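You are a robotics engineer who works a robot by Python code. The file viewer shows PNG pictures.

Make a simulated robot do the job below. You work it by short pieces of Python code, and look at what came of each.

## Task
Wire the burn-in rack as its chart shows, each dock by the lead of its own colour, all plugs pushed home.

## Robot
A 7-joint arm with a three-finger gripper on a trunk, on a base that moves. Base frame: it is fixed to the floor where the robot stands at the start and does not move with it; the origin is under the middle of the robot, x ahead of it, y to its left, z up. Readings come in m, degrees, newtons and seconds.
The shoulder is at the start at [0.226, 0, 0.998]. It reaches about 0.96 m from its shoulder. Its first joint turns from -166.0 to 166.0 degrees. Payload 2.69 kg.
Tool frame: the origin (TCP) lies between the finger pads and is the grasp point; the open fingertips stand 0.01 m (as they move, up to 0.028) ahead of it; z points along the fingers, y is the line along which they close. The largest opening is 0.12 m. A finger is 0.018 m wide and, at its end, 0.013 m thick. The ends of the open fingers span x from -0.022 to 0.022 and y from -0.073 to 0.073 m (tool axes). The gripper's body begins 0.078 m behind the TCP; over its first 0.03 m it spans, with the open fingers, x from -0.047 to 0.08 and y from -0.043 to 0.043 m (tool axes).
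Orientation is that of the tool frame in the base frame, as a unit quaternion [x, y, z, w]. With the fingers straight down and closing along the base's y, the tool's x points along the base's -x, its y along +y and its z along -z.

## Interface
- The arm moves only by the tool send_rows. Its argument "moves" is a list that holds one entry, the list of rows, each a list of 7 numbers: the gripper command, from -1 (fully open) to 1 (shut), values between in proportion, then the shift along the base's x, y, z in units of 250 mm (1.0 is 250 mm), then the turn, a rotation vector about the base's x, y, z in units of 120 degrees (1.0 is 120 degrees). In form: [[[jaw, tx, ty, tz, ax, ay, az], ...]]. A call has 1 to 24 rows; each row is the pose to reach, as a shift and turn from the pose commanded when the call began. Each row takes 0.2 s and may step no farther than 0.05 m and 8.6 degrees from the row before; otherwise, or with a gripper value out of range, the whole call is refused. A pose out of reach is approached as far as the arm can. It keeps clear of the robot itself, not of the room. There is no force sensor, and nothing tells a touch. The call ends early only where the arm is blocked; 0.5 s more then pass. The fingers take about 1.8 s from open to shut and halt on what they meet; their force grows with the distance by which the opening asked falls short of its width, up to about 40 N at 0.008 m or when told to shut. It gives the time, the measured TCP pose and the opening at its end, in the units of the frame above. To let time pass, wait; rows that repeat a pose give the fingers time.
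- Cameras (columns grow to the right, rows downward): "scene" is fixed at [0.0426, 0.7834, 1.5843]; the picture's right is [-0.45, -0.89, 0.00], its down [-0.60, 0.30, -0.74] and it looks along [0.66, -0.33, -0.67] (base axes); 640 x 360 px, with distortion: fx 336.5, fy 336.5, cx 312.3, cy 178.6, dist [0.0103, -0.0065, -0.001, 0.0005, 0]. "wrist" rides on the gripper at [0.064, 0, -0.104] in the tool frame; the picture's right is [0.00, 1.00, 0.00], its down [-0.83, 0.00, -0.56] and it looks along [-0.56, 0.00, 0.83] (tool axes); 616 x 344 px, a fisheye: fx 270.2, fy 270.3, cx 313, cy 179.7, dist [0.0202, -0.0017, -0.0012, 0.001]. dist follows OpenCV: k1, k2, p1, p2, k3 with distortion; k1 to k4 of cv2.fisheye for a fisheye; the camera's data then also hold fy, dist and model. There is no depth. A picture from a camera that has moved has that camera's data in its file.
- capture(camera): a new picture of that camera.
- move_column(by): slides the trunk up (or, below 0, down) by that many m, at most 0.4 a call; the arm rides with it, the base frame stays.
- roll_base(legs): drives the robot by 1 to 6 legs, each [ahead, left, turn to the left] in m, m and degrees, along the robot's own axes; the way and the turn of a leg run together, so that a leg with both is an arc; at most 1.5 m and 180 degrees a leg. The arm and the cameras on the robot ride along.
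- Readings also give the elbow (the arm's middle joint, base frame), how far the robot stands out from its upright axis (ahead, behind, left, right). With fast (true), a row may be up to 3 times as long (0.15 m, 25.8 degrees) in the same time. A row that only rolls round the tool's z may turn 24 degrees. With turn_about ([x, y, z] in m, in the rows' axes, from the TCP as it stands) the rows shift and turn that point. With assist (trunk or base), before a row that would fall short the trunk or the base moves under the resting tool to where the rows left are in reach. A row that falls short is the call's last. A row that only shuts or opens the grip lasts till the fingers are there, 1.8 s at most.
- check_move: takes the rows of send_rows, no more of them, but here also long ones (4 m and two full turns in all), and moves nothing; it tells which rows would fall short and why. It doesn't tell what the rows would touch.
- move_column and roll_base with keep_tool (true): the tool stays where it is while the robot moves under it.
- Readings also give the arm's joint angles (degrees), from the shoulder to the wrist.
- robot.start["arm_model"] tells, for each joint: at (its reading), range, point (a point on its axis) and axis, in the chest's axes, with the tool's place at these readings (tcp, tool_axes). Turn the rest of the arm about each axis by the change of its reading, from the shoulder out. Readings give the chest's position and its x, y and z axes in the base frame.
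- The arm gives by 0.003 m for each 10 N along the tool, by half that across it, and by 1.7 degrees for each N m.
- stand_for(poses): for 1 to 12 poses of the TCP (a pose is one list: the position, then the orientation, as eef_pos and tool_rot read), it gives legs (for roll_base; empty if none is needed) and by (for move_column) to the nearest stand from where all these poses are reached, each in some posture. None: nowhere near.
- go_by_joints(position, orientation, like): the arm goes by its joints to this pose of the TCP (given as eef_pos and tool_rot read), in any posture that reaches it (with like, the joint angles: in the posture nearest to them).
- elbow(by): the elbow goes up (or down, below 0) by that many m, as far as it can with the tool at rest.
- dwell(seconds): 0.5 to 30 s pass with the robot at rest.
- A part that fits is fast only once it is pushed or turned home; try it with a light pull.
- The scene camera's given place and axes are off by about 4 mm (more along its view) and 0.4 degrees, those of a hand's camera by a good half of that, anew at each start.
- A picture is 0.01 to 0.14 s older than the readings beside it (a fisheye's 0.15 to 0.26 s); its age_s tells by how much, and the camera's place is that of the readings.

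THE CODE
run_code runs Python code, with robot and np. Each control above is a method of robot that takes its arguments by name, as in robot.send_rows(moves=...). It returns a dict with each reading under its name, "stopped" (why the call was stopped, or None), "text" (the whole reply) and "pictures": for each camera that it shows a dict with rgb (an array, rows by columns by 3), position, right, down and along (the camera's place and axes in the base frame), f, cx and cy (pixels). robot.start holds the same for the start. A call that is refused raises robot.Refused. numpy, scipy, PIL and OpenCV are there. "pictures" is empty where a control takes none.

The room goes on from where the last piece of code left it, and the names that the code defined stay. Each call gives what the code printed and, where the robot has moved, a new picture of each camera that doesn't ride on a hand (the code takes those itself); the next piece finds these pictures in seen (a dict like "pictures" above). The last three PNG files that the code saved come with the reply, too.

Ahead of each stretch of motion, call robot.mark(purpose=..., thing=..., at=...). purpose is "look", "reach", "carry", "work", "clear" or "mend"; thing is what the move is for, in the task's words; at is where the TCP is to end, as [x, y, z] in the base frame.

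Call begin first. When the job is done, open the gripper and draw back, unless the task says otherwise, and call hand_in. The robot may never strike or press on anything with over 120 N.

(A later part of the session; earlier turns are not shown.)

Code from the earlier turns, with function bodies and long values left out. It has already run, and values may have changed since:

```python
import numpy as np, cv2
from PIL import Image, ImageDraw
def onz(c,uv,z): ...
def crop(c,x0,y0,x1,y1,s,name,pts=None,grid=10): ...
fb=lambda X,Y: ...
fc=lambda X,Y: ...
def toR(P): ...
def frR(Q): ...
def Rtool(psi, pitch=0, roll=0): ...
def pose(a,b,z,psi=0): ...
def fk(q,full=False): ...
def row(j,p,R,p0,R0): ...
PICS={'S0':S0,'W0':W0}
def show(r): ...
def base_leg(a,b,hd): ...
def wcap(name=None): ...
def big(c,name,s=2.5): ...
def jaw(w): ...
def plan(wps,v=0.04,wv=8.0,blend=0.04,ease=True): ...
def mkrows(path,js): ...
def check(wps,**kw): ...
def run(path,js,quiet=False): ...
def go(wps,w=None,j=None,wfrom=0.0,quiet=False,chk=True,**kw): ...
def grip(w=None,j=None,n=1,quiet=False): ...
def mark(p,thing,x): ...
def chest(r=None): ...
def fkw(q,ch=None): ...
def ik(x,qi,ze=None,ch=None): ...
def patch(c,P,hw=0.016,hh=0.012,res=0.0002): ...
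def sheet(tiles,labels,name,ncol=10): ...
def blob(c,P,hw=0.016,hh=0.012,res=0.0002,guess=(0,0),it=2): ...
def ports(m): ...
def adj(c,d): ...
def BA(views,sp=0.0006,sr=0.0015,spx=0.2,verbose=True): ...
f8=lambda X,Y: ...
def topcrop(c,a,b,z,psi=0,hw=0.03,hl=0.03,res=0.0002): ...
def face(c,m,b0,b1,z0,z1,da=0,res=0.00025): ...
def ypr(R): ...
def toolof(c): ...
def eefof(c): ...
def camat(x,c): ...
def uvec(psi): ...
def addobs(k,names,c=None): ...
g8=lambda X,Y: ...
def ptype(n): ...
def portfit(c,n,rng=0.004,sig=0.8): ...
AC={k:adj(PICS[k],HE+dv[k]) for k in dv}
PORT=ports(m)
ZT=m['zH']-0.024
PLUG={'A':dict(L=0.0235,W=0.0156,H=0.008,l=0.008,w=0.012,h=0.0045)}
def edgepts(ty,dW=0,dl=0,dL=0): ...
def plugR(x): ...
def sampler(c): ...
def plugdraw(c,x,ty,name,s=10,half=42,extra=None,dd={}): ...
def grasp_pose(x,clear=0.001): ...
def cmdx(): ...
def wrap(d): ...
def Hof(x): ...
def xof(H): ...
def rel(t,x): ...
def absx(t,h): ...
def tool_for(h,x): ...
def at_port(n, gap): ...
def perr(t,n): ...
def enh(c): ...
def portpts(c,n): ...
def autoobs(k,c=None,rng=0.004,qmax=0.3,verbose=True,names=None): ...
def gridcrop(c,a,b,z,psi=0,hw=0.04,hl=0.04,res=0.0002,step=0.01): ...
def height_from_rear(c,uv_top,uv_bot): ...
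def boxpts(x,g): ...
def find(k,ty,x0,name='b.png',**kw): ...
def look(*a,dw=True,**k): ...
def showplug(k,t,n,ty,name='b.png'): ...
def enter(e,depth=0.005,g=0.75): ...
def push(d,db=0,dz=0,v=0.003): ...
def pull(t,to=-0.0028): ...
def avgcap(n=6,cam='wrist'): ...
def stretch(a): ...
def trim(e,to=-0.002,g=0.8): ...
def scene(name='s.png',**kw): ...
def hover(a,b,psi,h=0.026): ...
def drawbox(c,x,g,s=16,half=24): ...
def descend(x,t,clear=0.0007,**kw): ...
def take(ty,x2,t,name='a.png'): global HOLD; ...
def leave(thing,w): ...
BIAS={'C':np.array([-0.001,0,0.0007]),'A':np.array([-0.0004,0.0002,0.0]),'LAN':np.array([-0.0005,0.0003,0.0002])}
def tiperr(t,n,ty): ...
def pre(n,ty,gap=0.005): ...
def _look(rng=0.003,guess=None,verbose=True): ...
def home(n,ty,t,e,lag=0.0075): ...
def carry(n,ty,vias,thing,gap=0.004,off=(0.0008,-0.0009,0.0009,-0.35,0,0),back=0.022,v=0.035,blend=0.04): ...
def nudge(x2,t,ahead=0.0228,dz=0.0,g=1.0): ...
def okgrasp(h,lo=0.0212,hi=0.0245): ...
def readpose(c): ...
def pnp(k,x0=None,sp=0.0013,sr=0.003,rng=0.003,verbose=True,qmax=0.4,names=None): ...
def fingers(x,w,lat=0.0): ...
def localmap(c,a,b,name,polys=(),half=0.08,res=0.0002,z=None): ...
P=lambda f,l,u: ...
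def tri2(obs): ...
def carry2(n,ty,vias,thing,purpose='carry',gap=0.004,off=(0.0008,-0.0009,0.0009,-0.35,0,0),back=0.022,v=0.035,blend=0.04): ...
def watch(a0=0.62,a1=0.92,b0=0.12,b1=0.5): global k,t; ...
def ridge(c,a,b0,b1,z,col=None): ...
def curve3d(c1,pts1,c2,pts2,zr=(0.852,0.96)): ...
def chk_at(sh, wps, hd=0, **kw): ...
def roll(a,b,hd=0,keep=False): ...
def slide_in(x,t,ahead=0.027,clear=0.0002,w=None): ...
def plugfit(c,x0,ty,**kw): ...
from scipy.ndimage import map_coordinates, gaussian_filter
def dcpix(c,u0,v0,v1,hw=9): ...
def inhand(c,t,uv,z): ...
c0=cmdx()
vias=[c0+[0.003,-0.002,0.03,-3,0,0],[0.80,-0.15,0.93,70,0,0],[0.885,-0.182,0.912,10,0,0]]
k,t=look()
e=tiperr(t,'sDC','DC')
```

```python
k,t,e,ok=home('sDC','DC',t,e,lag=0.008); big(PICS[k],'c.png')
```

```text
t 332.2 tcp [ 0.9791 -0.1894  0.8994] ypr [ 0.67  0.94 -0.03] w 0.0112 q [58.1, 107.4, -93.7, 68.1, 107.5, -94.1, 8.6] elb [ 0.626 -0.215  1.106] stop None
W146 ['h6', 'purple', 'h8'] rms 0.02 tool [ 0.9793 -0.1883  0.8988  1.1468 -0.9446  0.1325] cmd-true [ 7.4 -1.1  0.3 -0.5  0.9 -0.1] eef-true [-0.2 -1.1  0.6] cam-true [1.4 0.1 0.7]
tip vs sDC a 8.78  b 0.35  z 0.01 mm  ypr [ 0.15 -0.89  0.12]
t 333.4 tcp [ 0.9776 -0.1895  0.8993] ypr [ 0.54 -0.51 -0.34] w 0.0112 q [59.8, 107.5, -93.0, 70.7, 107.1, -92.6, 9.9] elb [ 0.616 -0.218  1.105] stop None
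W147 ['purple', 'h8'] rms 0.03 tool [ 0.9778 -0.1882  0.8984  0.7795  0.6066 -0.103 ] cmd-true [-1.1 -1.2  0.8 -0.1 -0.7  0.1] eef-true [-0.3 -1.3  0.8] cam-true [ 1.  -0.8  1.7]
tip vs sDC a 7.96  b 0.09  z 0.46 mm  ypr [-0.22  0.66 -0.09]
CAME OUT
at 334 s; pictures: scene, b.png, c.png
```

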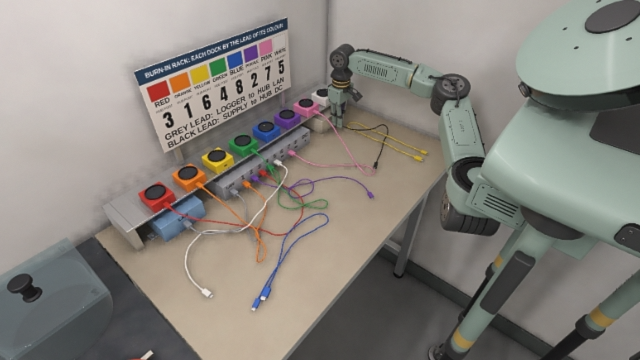

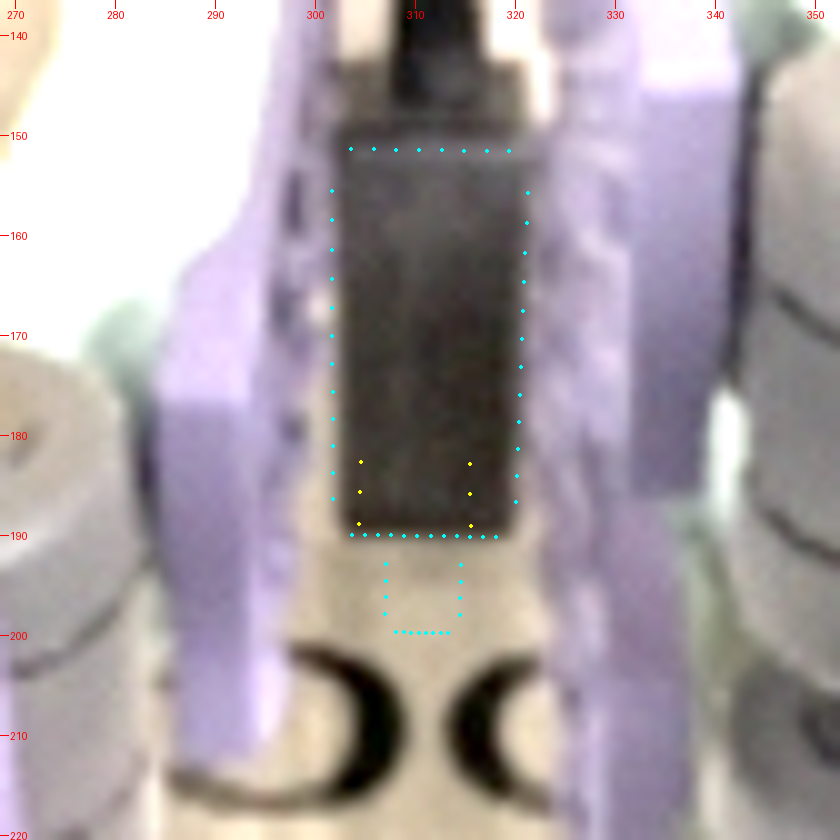

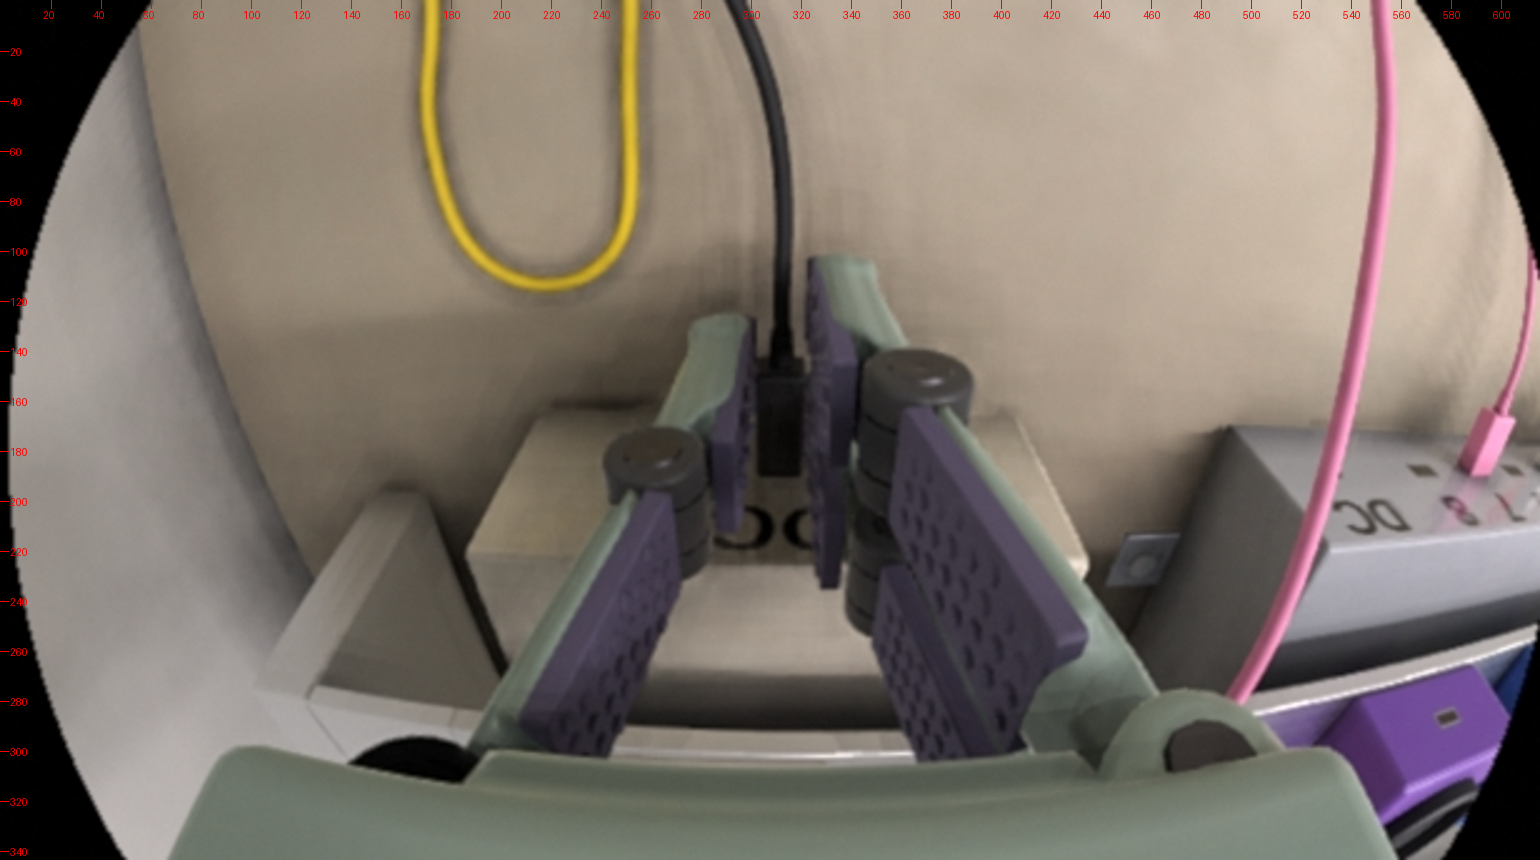

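```python
def facemap(c,a,b0,b1,z0,z1,res=0.0001):
    bs=np.arange(b0,b1,res); zs=np.arange(z0,z1,res); Bm,Zm=np.meshgrid(bs,zs)
    P=np.array([frR([a,b_,z_]) for b_,z_ in zip(Bm.ravel(),Zm.ravel())]) if False else None
    return Bm,Zm
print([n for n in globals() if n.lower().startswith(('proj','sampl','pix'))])
ims=[]
for kk in ['W144','W145','W146','W147']:
    c=AC[kk]; g=np.asarray(c['rgb'],float).mean(2); tt=toolof(c)
    # rows of the label's dark strokes and the face's top edge
    out=[]
    for (u,lo,hi) in [(298,195,250),(322,195,250),(311,215,260)]:
        vs=np.arange(lo,hi,0.1); p=map_coordinates(g,[vs,np.full_like(vs,u)],order=3); out.append(p)
    print(kk,tt.round(4))
    crop(enh(c),280,180,345,255,6,'t.png'); ims.append(Image.open('t.png').copy())
W=sum(i.width for i in ims); im=Image.new('RGB',(W,ims[0].height)); x_=0
for i in ims: im.paste(i,(x_,0)); x_+=i.width
im.save('a.png')
```

```text
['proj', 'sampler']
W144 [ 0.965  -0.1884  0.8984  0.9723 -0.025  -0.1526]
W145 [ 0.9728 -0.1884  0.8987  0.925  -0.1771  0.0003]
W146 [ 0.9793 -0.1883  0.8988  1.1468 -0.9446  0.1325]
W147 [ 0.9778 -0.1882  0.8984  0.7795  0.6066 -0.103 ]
at 334 s; pictures: t.png, a.png
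```

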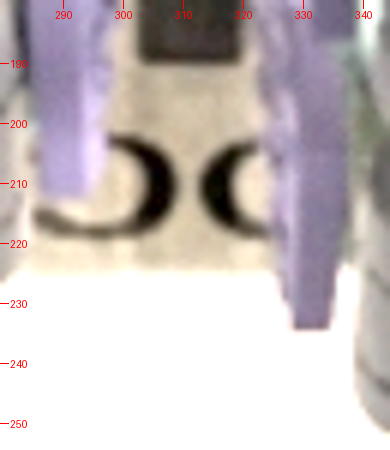

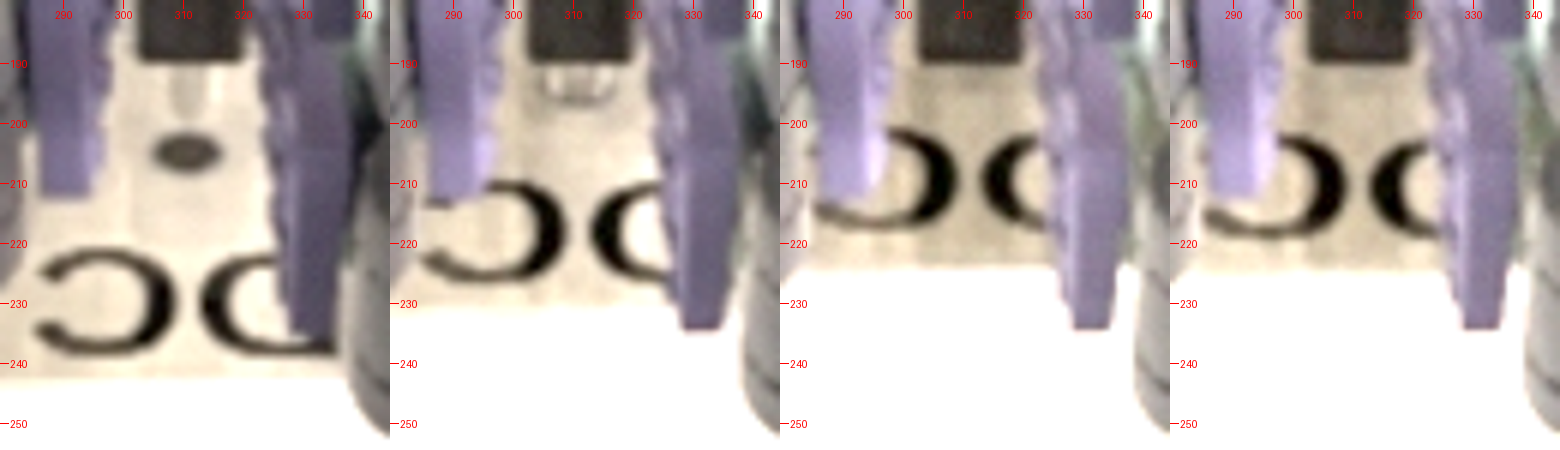

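```python
S=scene('s.png',a0=0.55,a1=1.1,b0=-0.4,b1=0.2,res=0.0005,g=0.02)
```

```text
at 334 s; pictures: s.png
```

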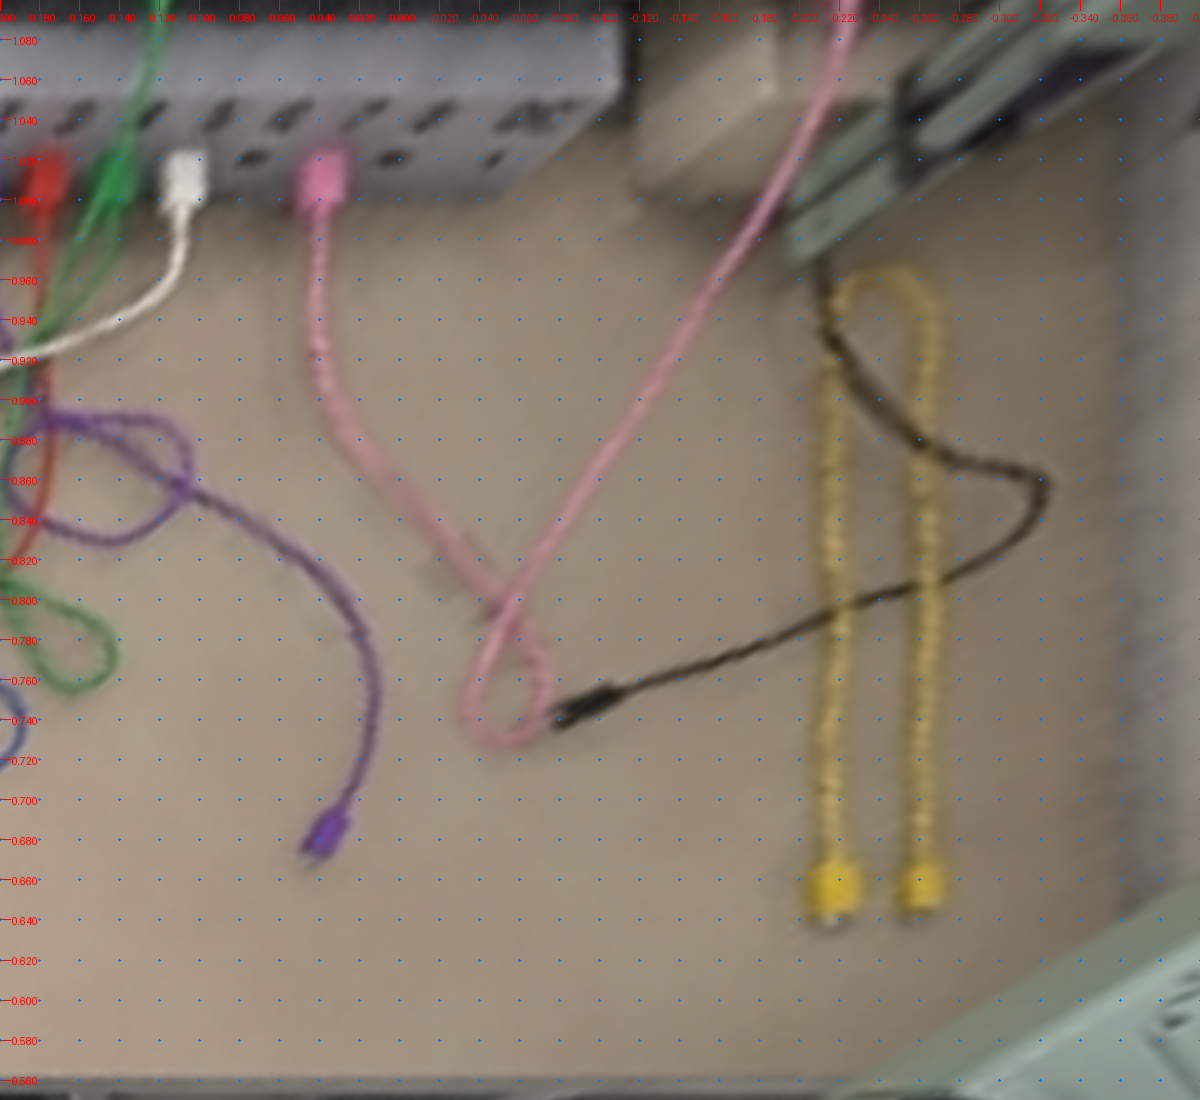

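```python
c=AC['W141']
Pf=toR(np.ravel(onz(c,(238.8,150.3),ZT+0.010))); Pr=toR(np.ravel(onz(c,(242.8,115.3),ZT+0.010))); d=Pf-Pr
print(Pf,Pr,np.hypot(*d[:2]),np.degrees(np.arctan2(d[1],d[0])))
xb=np.r_[Pf[:2],ZT+0.005,np.degrees(np.arctan2(d[1],d[0])),0,0]
localmap(c,0.745,-0.09,'a.png',fingers(xb,0.020),half=0.05,res=0.000125,z=ZT+0.003)
```

```text
[ 0.74554636 -0.08202019  0.8622942 ] [ 0.7547578 -0.1046408  0.8622942] 0.02442422848311676 112.15687253079568
at 334 s; pictures: a.png
```

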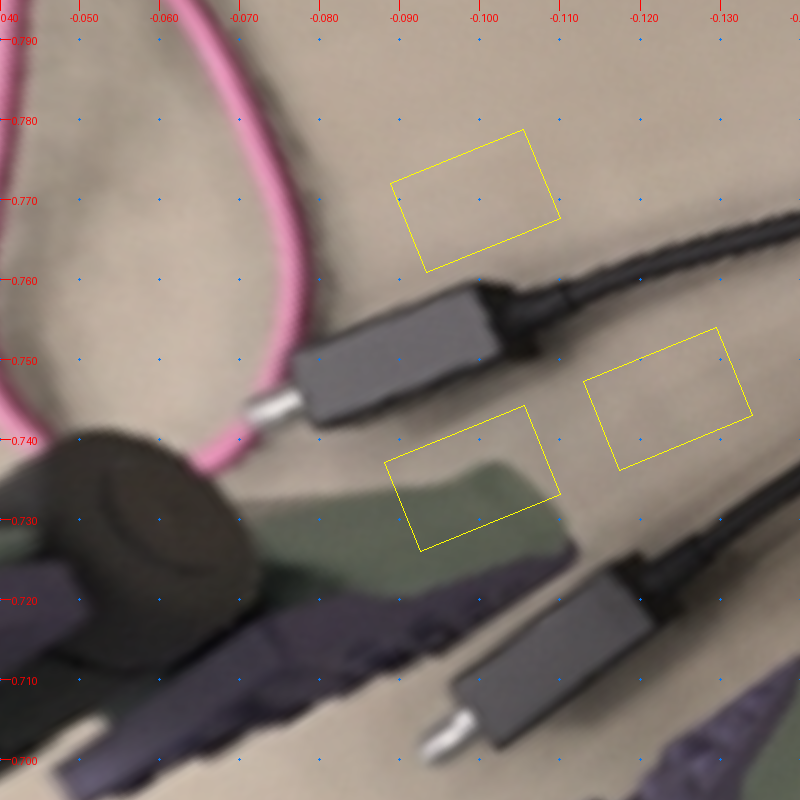

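```python
c0=leave('black lead, first plug',0.022)
Hv=hover(xb[0],xb[1],xb[3])
mark('reach','black lead, second plug',grasp_pose(xb))
go([c0+[-0.006,0,0.04,0,0,0],[0.85,-0.165,0.94,55,0,0],Hv+[0.004,-0.004,0.015,-3,0,0],Hv],w=0.020,wfrom=0.3,v=0.04,blend=0.04)
k,t=look(); big(PICS[k],'a.png'); plugdraw(enh(AC[k]),xb,'DC','b.png')
```

```text
t 338.1 tcp [ 0.7547 -0.1026  0.9025] ypr [111.95   0.23  -0.34] w 0.0203 q [89.0, 99.6, -72.3, 124.0, 107.8, -98.7, -74.5] elb [ 0.453 -0.29   1.073] stop None
W148 ['h6', 'h8'] rms 0.02 tool [  0.7522  -0.1013   0.9023 112.3859   0.0972   0.0034] cmd-true [ 1.5 -2.2  2.  -0.2 -0.1 -0. ] eef-true [ 2.4 -1.6  0.5] cam-true [ 2.2 -1.5  1.3]
at 339 s; pictures: scene, a.png, b.png
```

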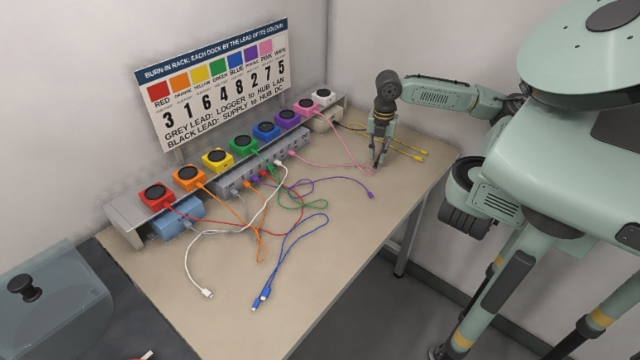

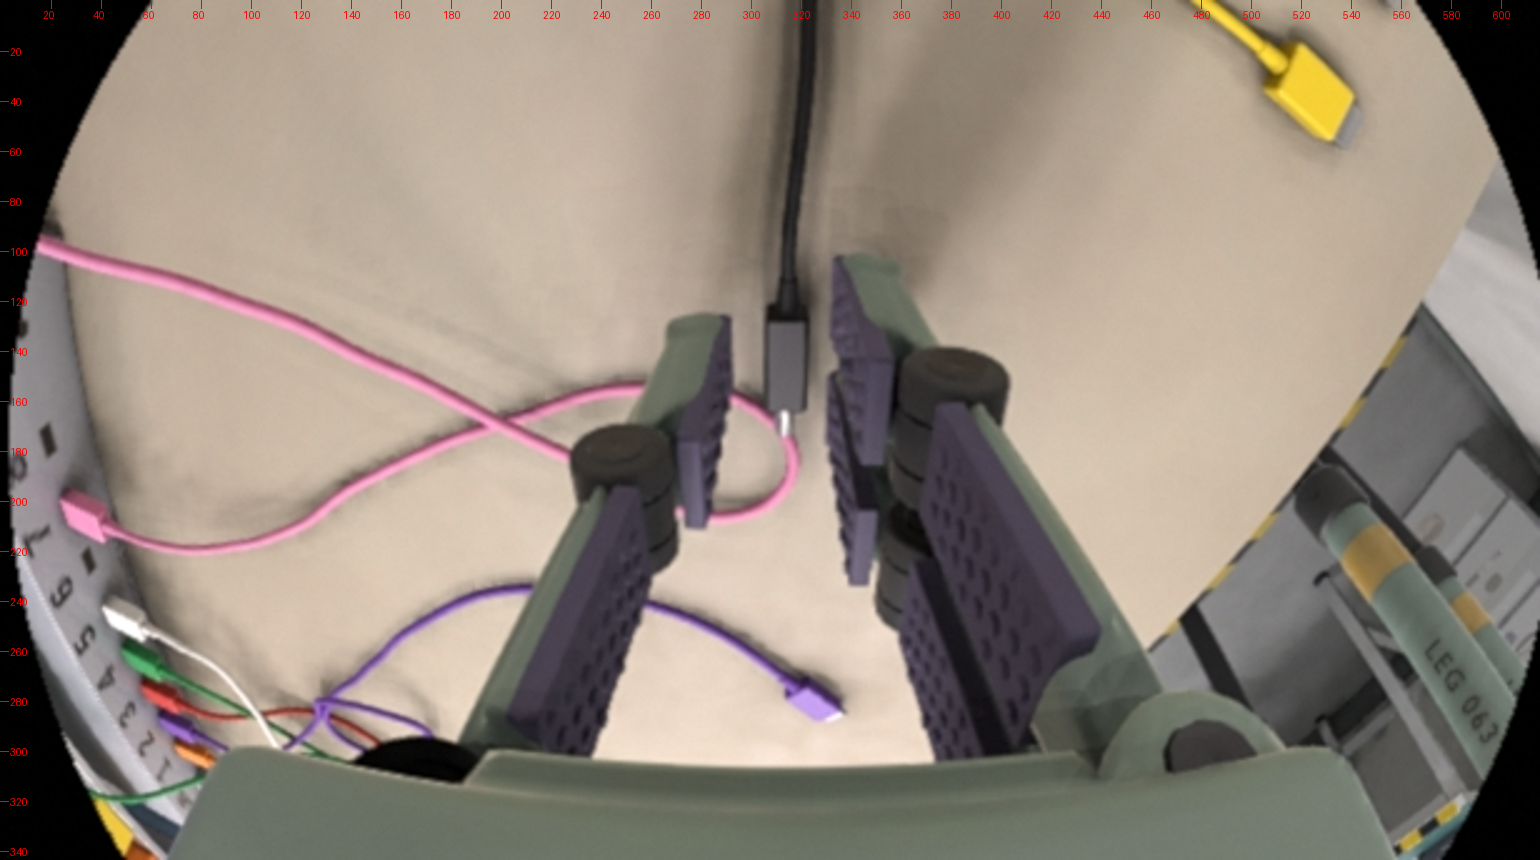

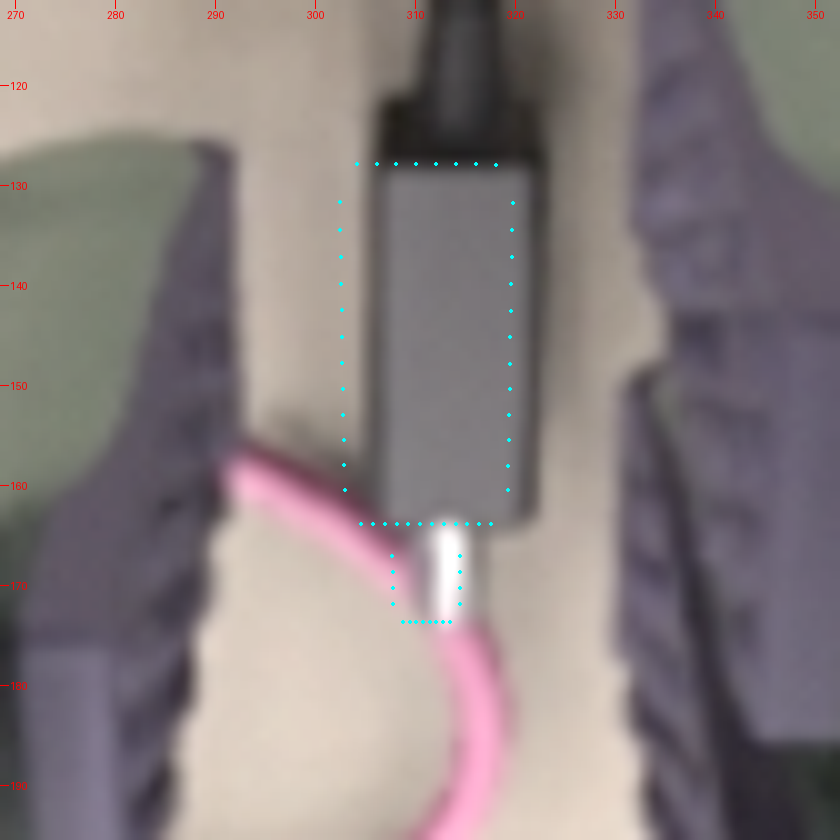

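```python
def dcfrom(c,f,r,z=None):
    z=z or ZT+0.010
    Pf=toR(np.ravel(onz(c,f,z))); Pr=toR(np.ravel(onz(c,r,z))); d=Pf-Pr; print('len %.1f'%(1e3*np.hypot(*d[:2])))
    return np.r_[Pf[:2],z-0.005,np.degrees(np.arctan2(d[1],d[0])),0,0]
x=dcfrom(AC[k],(313.7,164.3),(314.5,128.2),ZT+0.0105); print(x)
descend(x,t); k,t=look(); print(rel(t,x)); plugdraw(enh(AC[k]),x,'DC','b.png'); big(PICS[k],'a.png')
```

```text
len 24.0
[  0.74406892  -0.08262635   0.8577942  111.36786438   0.           0.        ]
t 339.8 tcp [ 0.7542 -0.1052  0.8798] ypr [111.33   0.12  -0.3 ] w 0.0203 q [89.4, 97.6, -75.0, 125.3, 104.8, -97.5, -74.0] elb [ 0.451 -0.294  1.059] stop None
W149 [] rms -1.00 tool [  0.7534  -0.1035   0.8782 111.6616   0.0349  -0.1231] cmd-true [ 0.1 -2.9  2.2 -0.5 -0.   0.1] eef-true [ 0.7 -1.7  1.7] cam-true [ 0.5 -0.6 -0. ]
[ 0.02284565  0.00101041 -0.02041667 -0.29367989 -0.03552847  0.12295284]
at 340 s; pictures: scene, b.png, a.png
```

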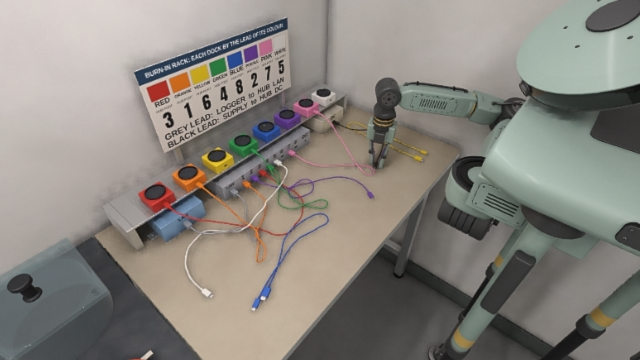

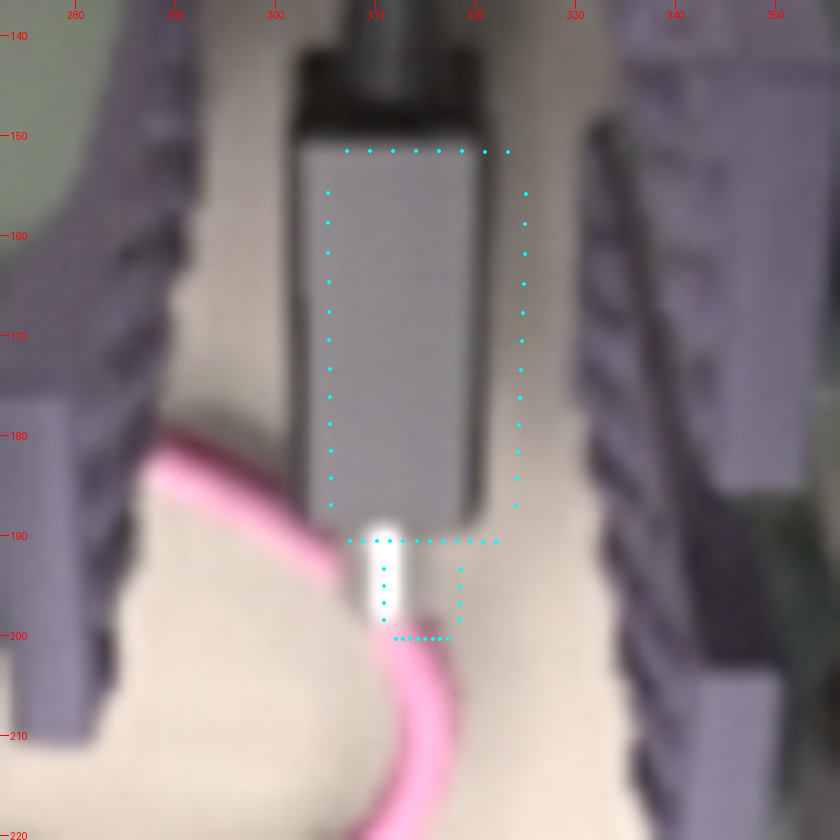

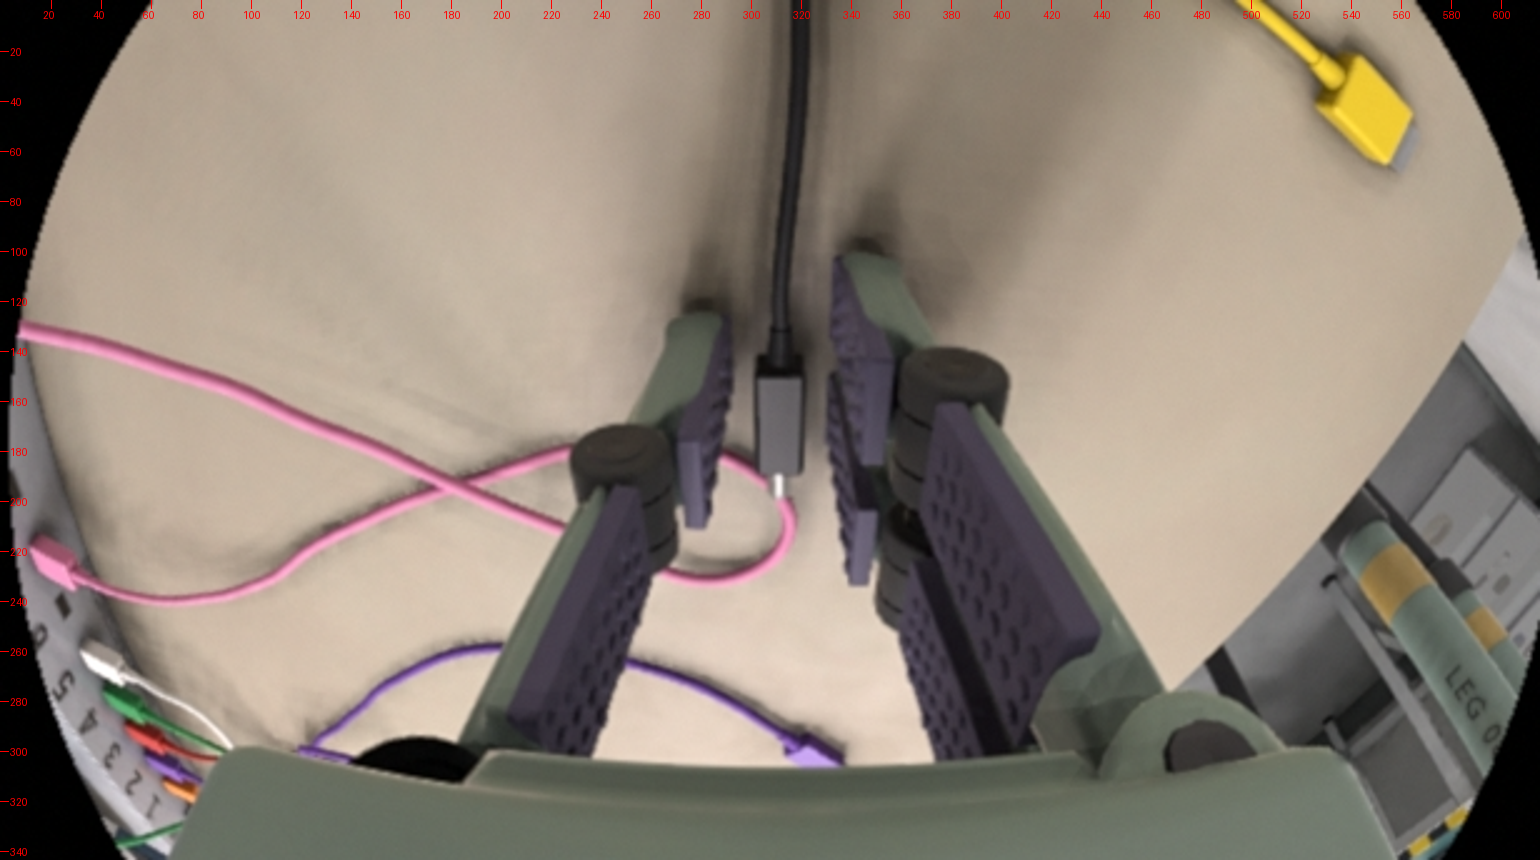

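```python
grip(w=0.0005)
k,t=look(guess=t,dw=False)
o=dcpix(AC[k],311,155,188); print(np.c_[o,o[:,1:].mean(1)].round(2)[[0,3,6,9]])
g=np.asarray(AC[k]['rgb'],float).mean(2)
print(g[195,304:319].round()); print(g[184:204,317].round()); print(g[184:204,311].round()); print(g[146:156,311].round())
ims=[]
for kk in ['W143',k]:
    crop(enh(AC[kk]),285,130,340,210,12,'t.png'); ims.append(Image.open('t.png').copy())
im=Image.new('RGB',(sum(i.width for i in ims),ims[0].height)); im.paste(ims[0],(0,0)); im.paste(ims[1],(ims[0].width,0)); im.save('a.png')
```

```text
t 341.2 tcp [ 0.7542 -0.1052  0.8798] ypr [111.33   0.12  -0.3 ] w 0.0112 q [89.4, 97.6, -75.0, 125.3, 104.8, -97.5, -74.0] elb [ 0.448 -0.295  1.057] stop None
W150 [] rms -1.00 tool [  0.7534  -0.1035   0.8781 111.6619   0.0307  -0.1195] cmd-true [ 0.1 -2.9  2.2 -0.5 -0.   0.1] eef-true [ 0.7 -1.7  1.7] cam-true [ 0.5 -0.6  0. ]
[[155.   303.3  320.2  311.75]
 [164.   303.4  320.   311.7 ]
 [173.   303.5  319.8  311.65]
 [182.   303.5  319.2  311.35]]
[185. 182. 170. 150. 136. 155. 219. 253. 229. 153. 128. 141. 150. 152. 153.]
[109. 110. 109. 113. 110. 106. 116. 148. 157. 155. 152. 152. 153. 153. 144. 136. 134. 135. 133. 135.]
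[111. 112. 112. 112. 117. 156. 218. 248. 253. 253. 253. 253. 253. 248. 231. 207. 191. 191. 188. 184.]
[31. 19. 10.  7. 24. 60. 93. 98. 97. 95.]
at 341 s; pictures: scene, t.png, a.png
```

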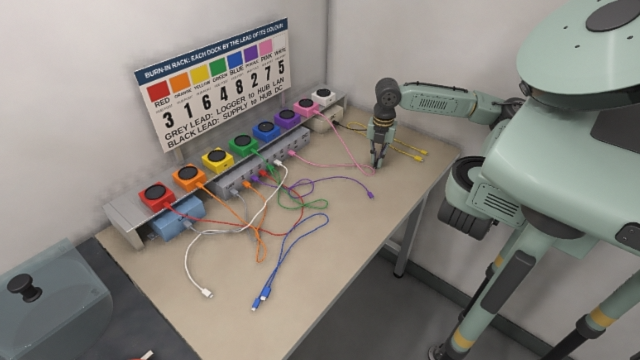

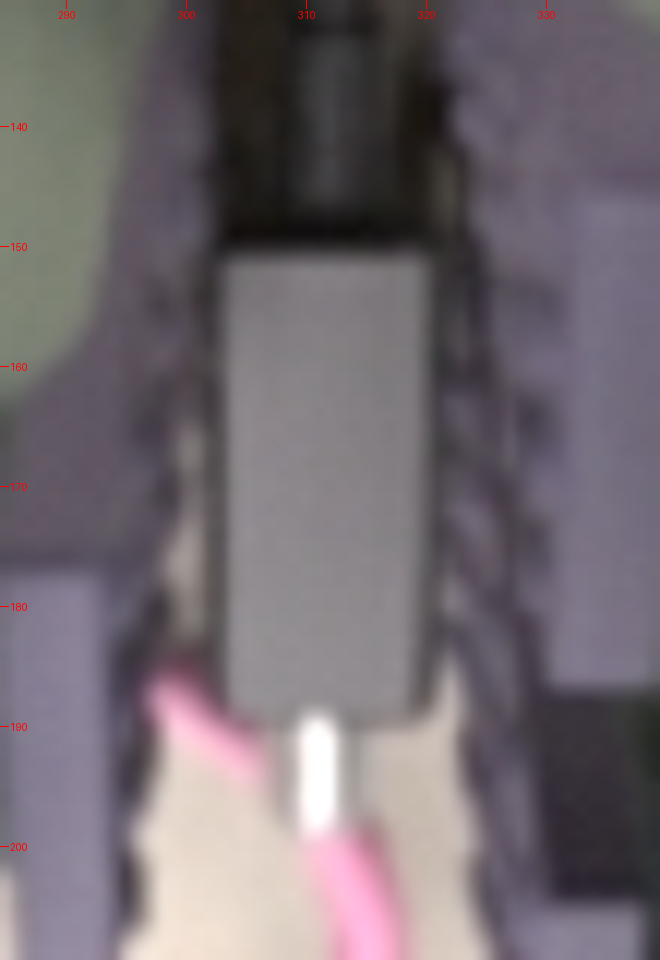

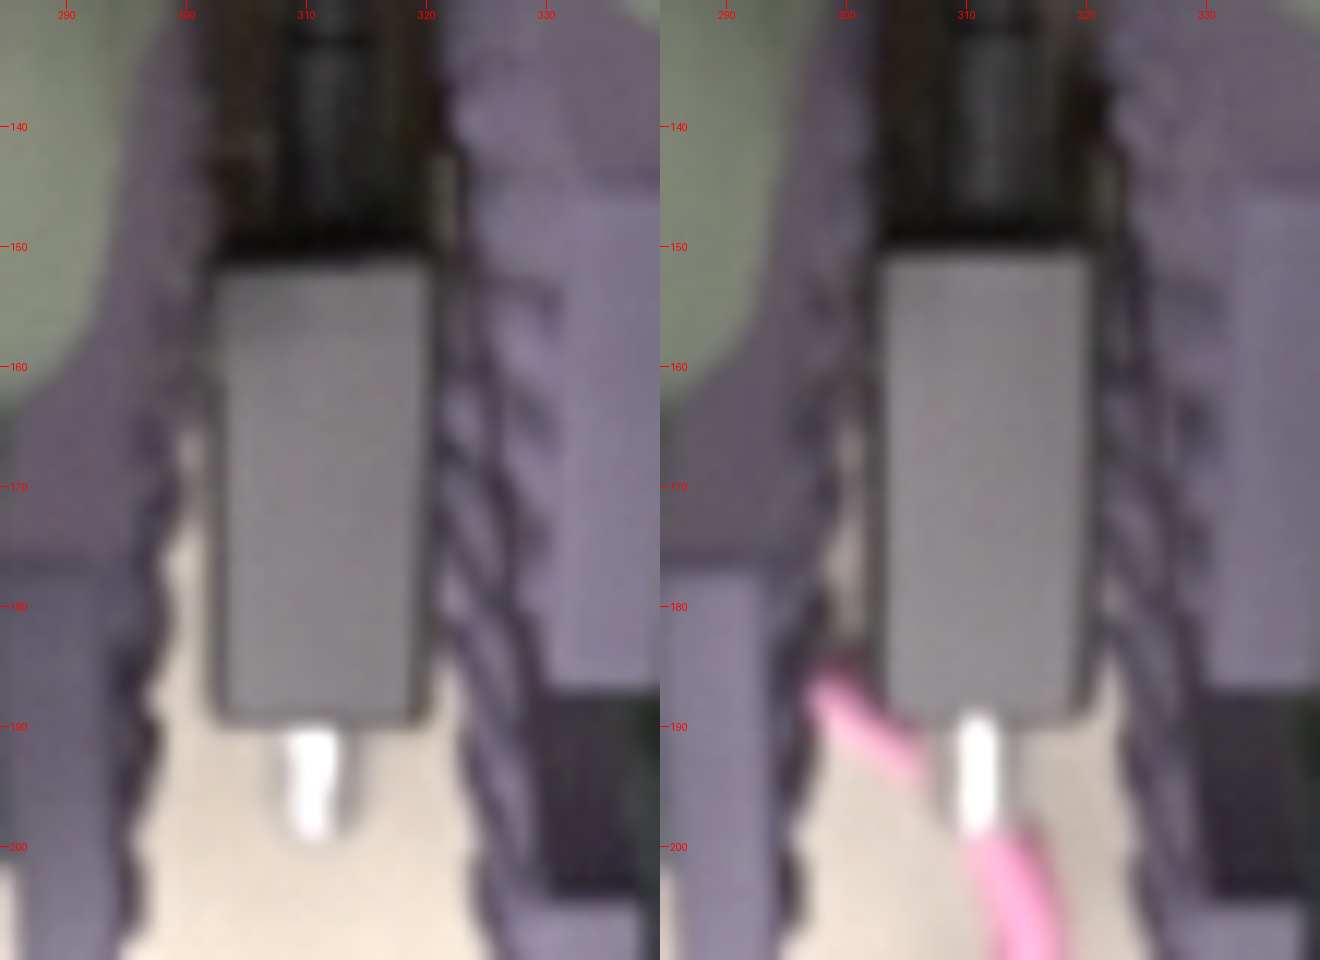

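```python
hf=inhand(AC[k],t,(311.25,190.0),ZT+0.0108); hr=inhand(AC[k],t,(311.8,150.8),ZT+0.010); print(hf,hr)
HOLD=np.array([hf[0]+0.00015,hf[1],hf[2]-0.005-0.0002,-0.8,2.0,0]); print(HOLD)
c0=cmdx()
vias=[c0+[0.0,-0.003,0.035,-3,0,0],[0.79,-0.06,0.945,62,0,0],[0.875,-0.03,0.935,12,0,0]]
print(pre('hDC','DC',0.004))
# height of the pink dock leg over the table, from two views
print(PORT['pink'])
```

```text
[ 0.02217397 -0.00095168 -0.015064  ] [-0.00137627 -0.00059928 -0.01585066]
[ 0.02232397 -0.00095168 -0.020264   -0.8         2.          0.        ]
[ 0.96816458 -0.02634212  0.89727681  0.80048757 -1.99980497  0.02793571]
[ 1.03326167 -0.10913882  0.94838599]
at 341 s; pictures: none, as the robot has not moved
```

```python
vias=[c0+[0.0,-0.003,0.035,-3,0,0],[0.785,-0.055,0.94,62,0,0],[0.875,-0.024,0.925,12,0,0]]
k,t,e=carry('hDC','DC',vias,'black lead, second plug to the hub DC socket')
```

```text
t 345.4 tcp [ 0.9703 -0.0277  0.8992] ypr [ 0.42  2.25 -0.11] w 0.0112 q [51.3, 106.7, -88.5, 83.0, 107.5, -95.3, 31.6] elb [ 0.656 -0.188  1.101] stop None
W151 ['h6', 'white'] rms 0.00 tool [ 0.9695 -0.0264  0.8966  0.7094 -2.0537  0.0858] cmd-true [-0.6 -0.9  1.5 -0.3  0.1 -0.1] eef-true [ 0.5 -1.3  2.5] cam-true [ 1.4 -1.2 -0.2]
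tip vs hDC a -2.64  b -0.06  z -0.68 mm  ypr [-0.09 -0.05  0.06]
at 346 s; pictures: scene, b.png, c.png
```

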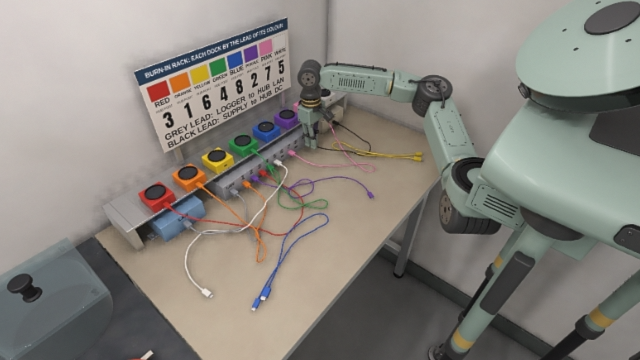

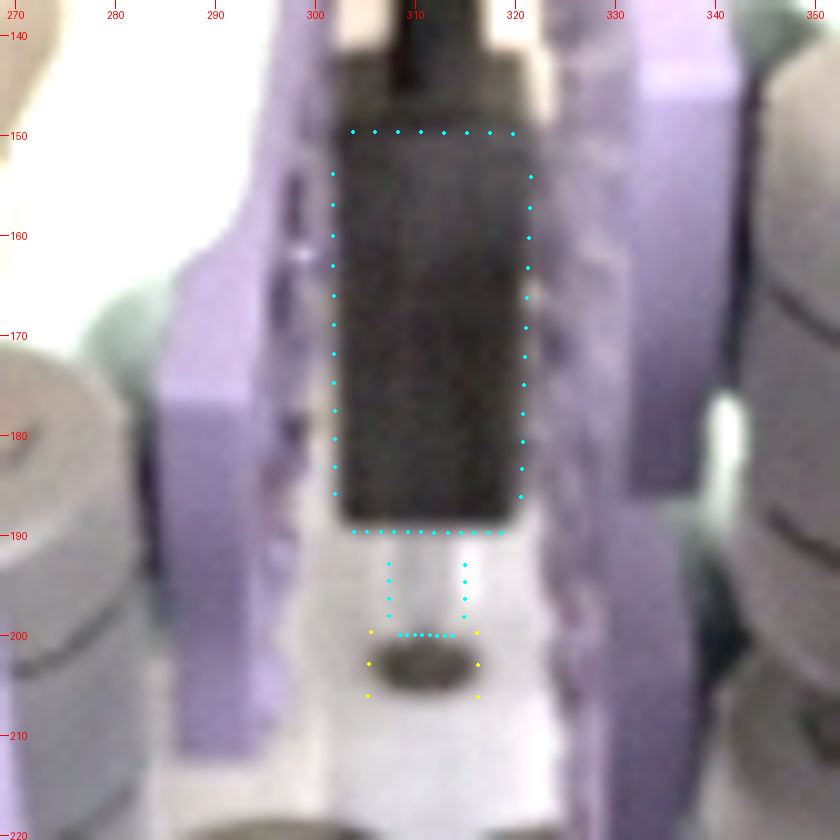

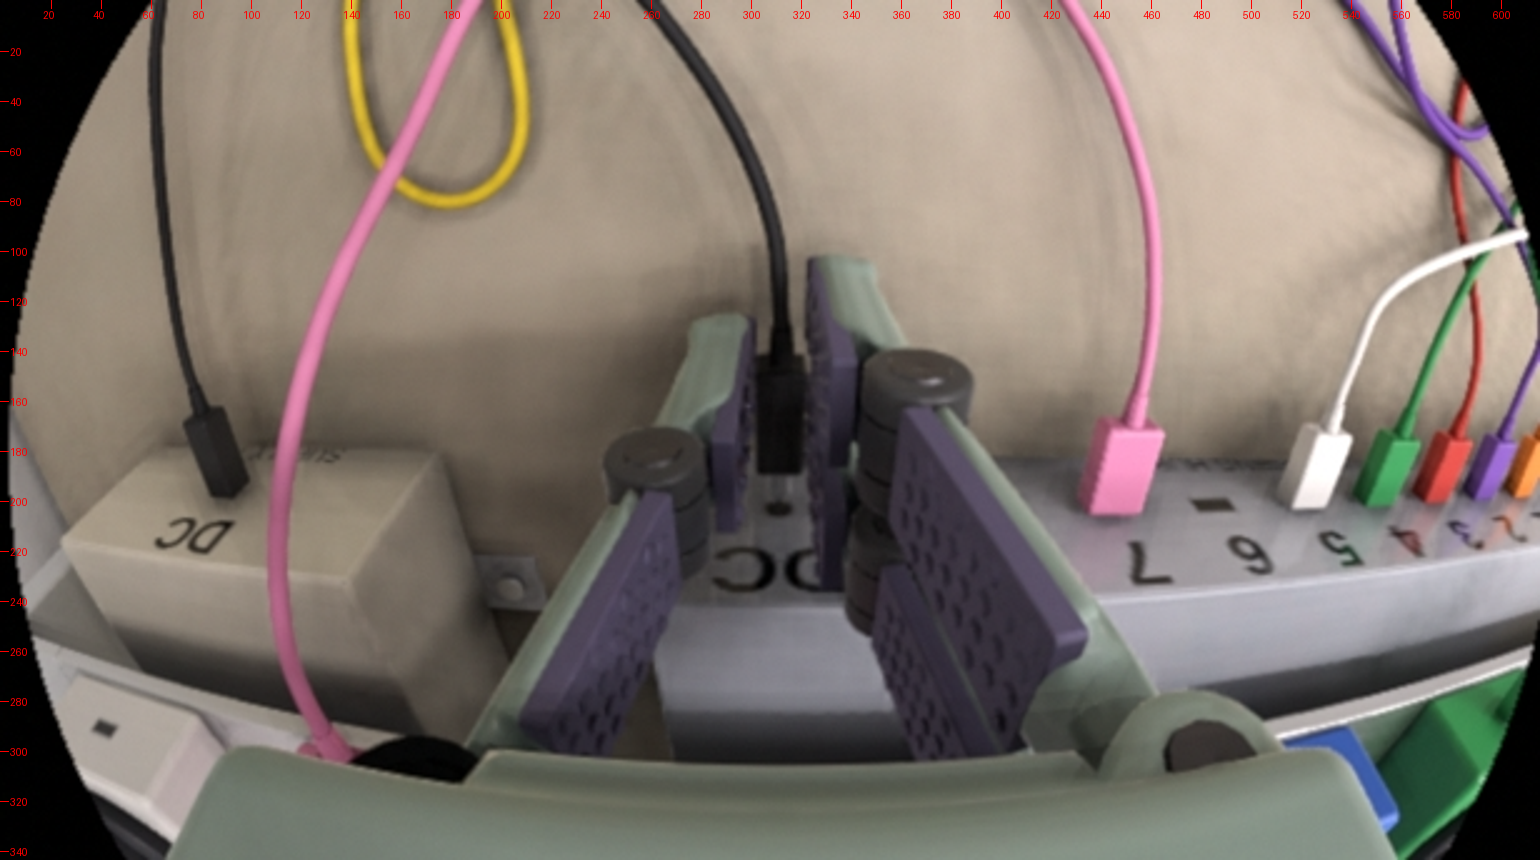

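```python
enter(e,0.004,g=0.6)
k,t=look(); e=tiperr(t,'hDC','DC'); showplug(k,t,'hDC','DC')
```

```text
t 346.7 tcp [ 0.9735 -0.0283  0.899 ] ypr [0.42 2.45 0.04] w 0.0112 q [50.7, 106.6, -88.6, 81.8, 107.5, -95.7, 31.0] elb [ 0.661 -0.187  1.098] stop None
W152 ['h6', 'white'] rms 0.00 tool [ 0.9726 -0.0267  0.8981  0.7452 -2.2031  0.0931] cmd-true [ 3.  -0.5  0.5 -0.3  0.2 -0.1] eef-true [ 0.8 -1.6  0.9] cam-true [ 1.8 -0.6 -0.5]
tip vs hDC a 0.39  b -0.38  z 0.67 mm  ypr [-0.06 -0.2   0.06]
at 347 s; pictures: scene, b.png
```

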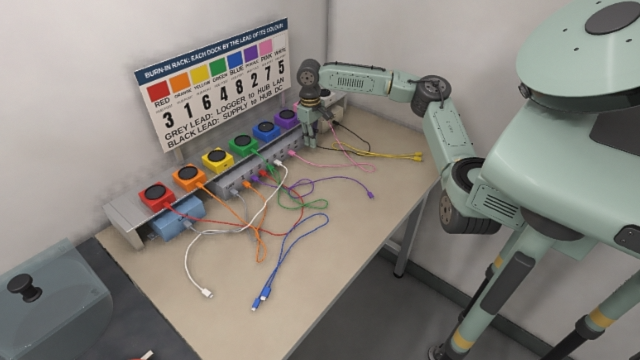

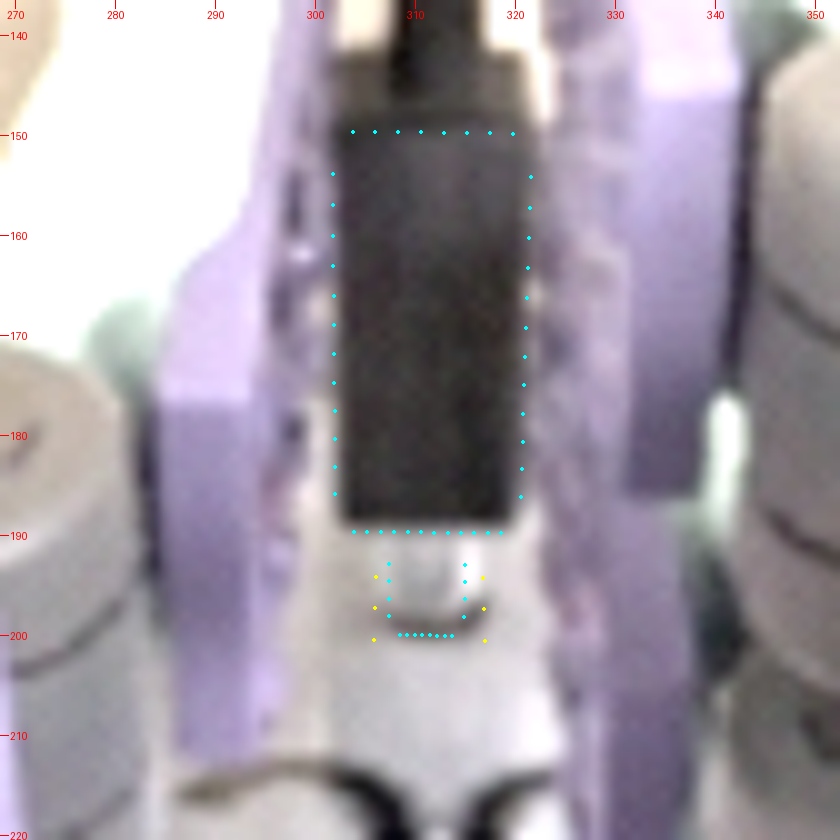

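```python
push(0.002,0.0004,-0.0002,v=0.002)
k,t=look(); e=tiperr(t,'hDC','DC'); showplug(k,t,'hDC','DC')
```

```text
t 347.9 tcp [ 0.9753 -0.0273  0.8989] ypr [ 0.42  2.22 -0.  ] w 0.0112 q [50.4, 106.5, -88.6, 81.4, 107.3, -95.7, 30.9] elb [ 0.661 -0.185  1.102] stop None
W153 ['h6', 'white'] rms 0.00 tool [ 0.9748 -0.026   0.8984  0.7252 -2.0407  0.0921] cmd-true [ 2.8 -0.8 -0.  -0.3  0.  -0.1] eef-true [ 0.5 -1.3  0.4] cam-true [2.  0.  0.9]
tip vs hDC a 2.63  b 0.28  z 1.10 mm  ypr [-0.08 -0.04  0.06]
at 348 s; pictures: scene, b.png
```

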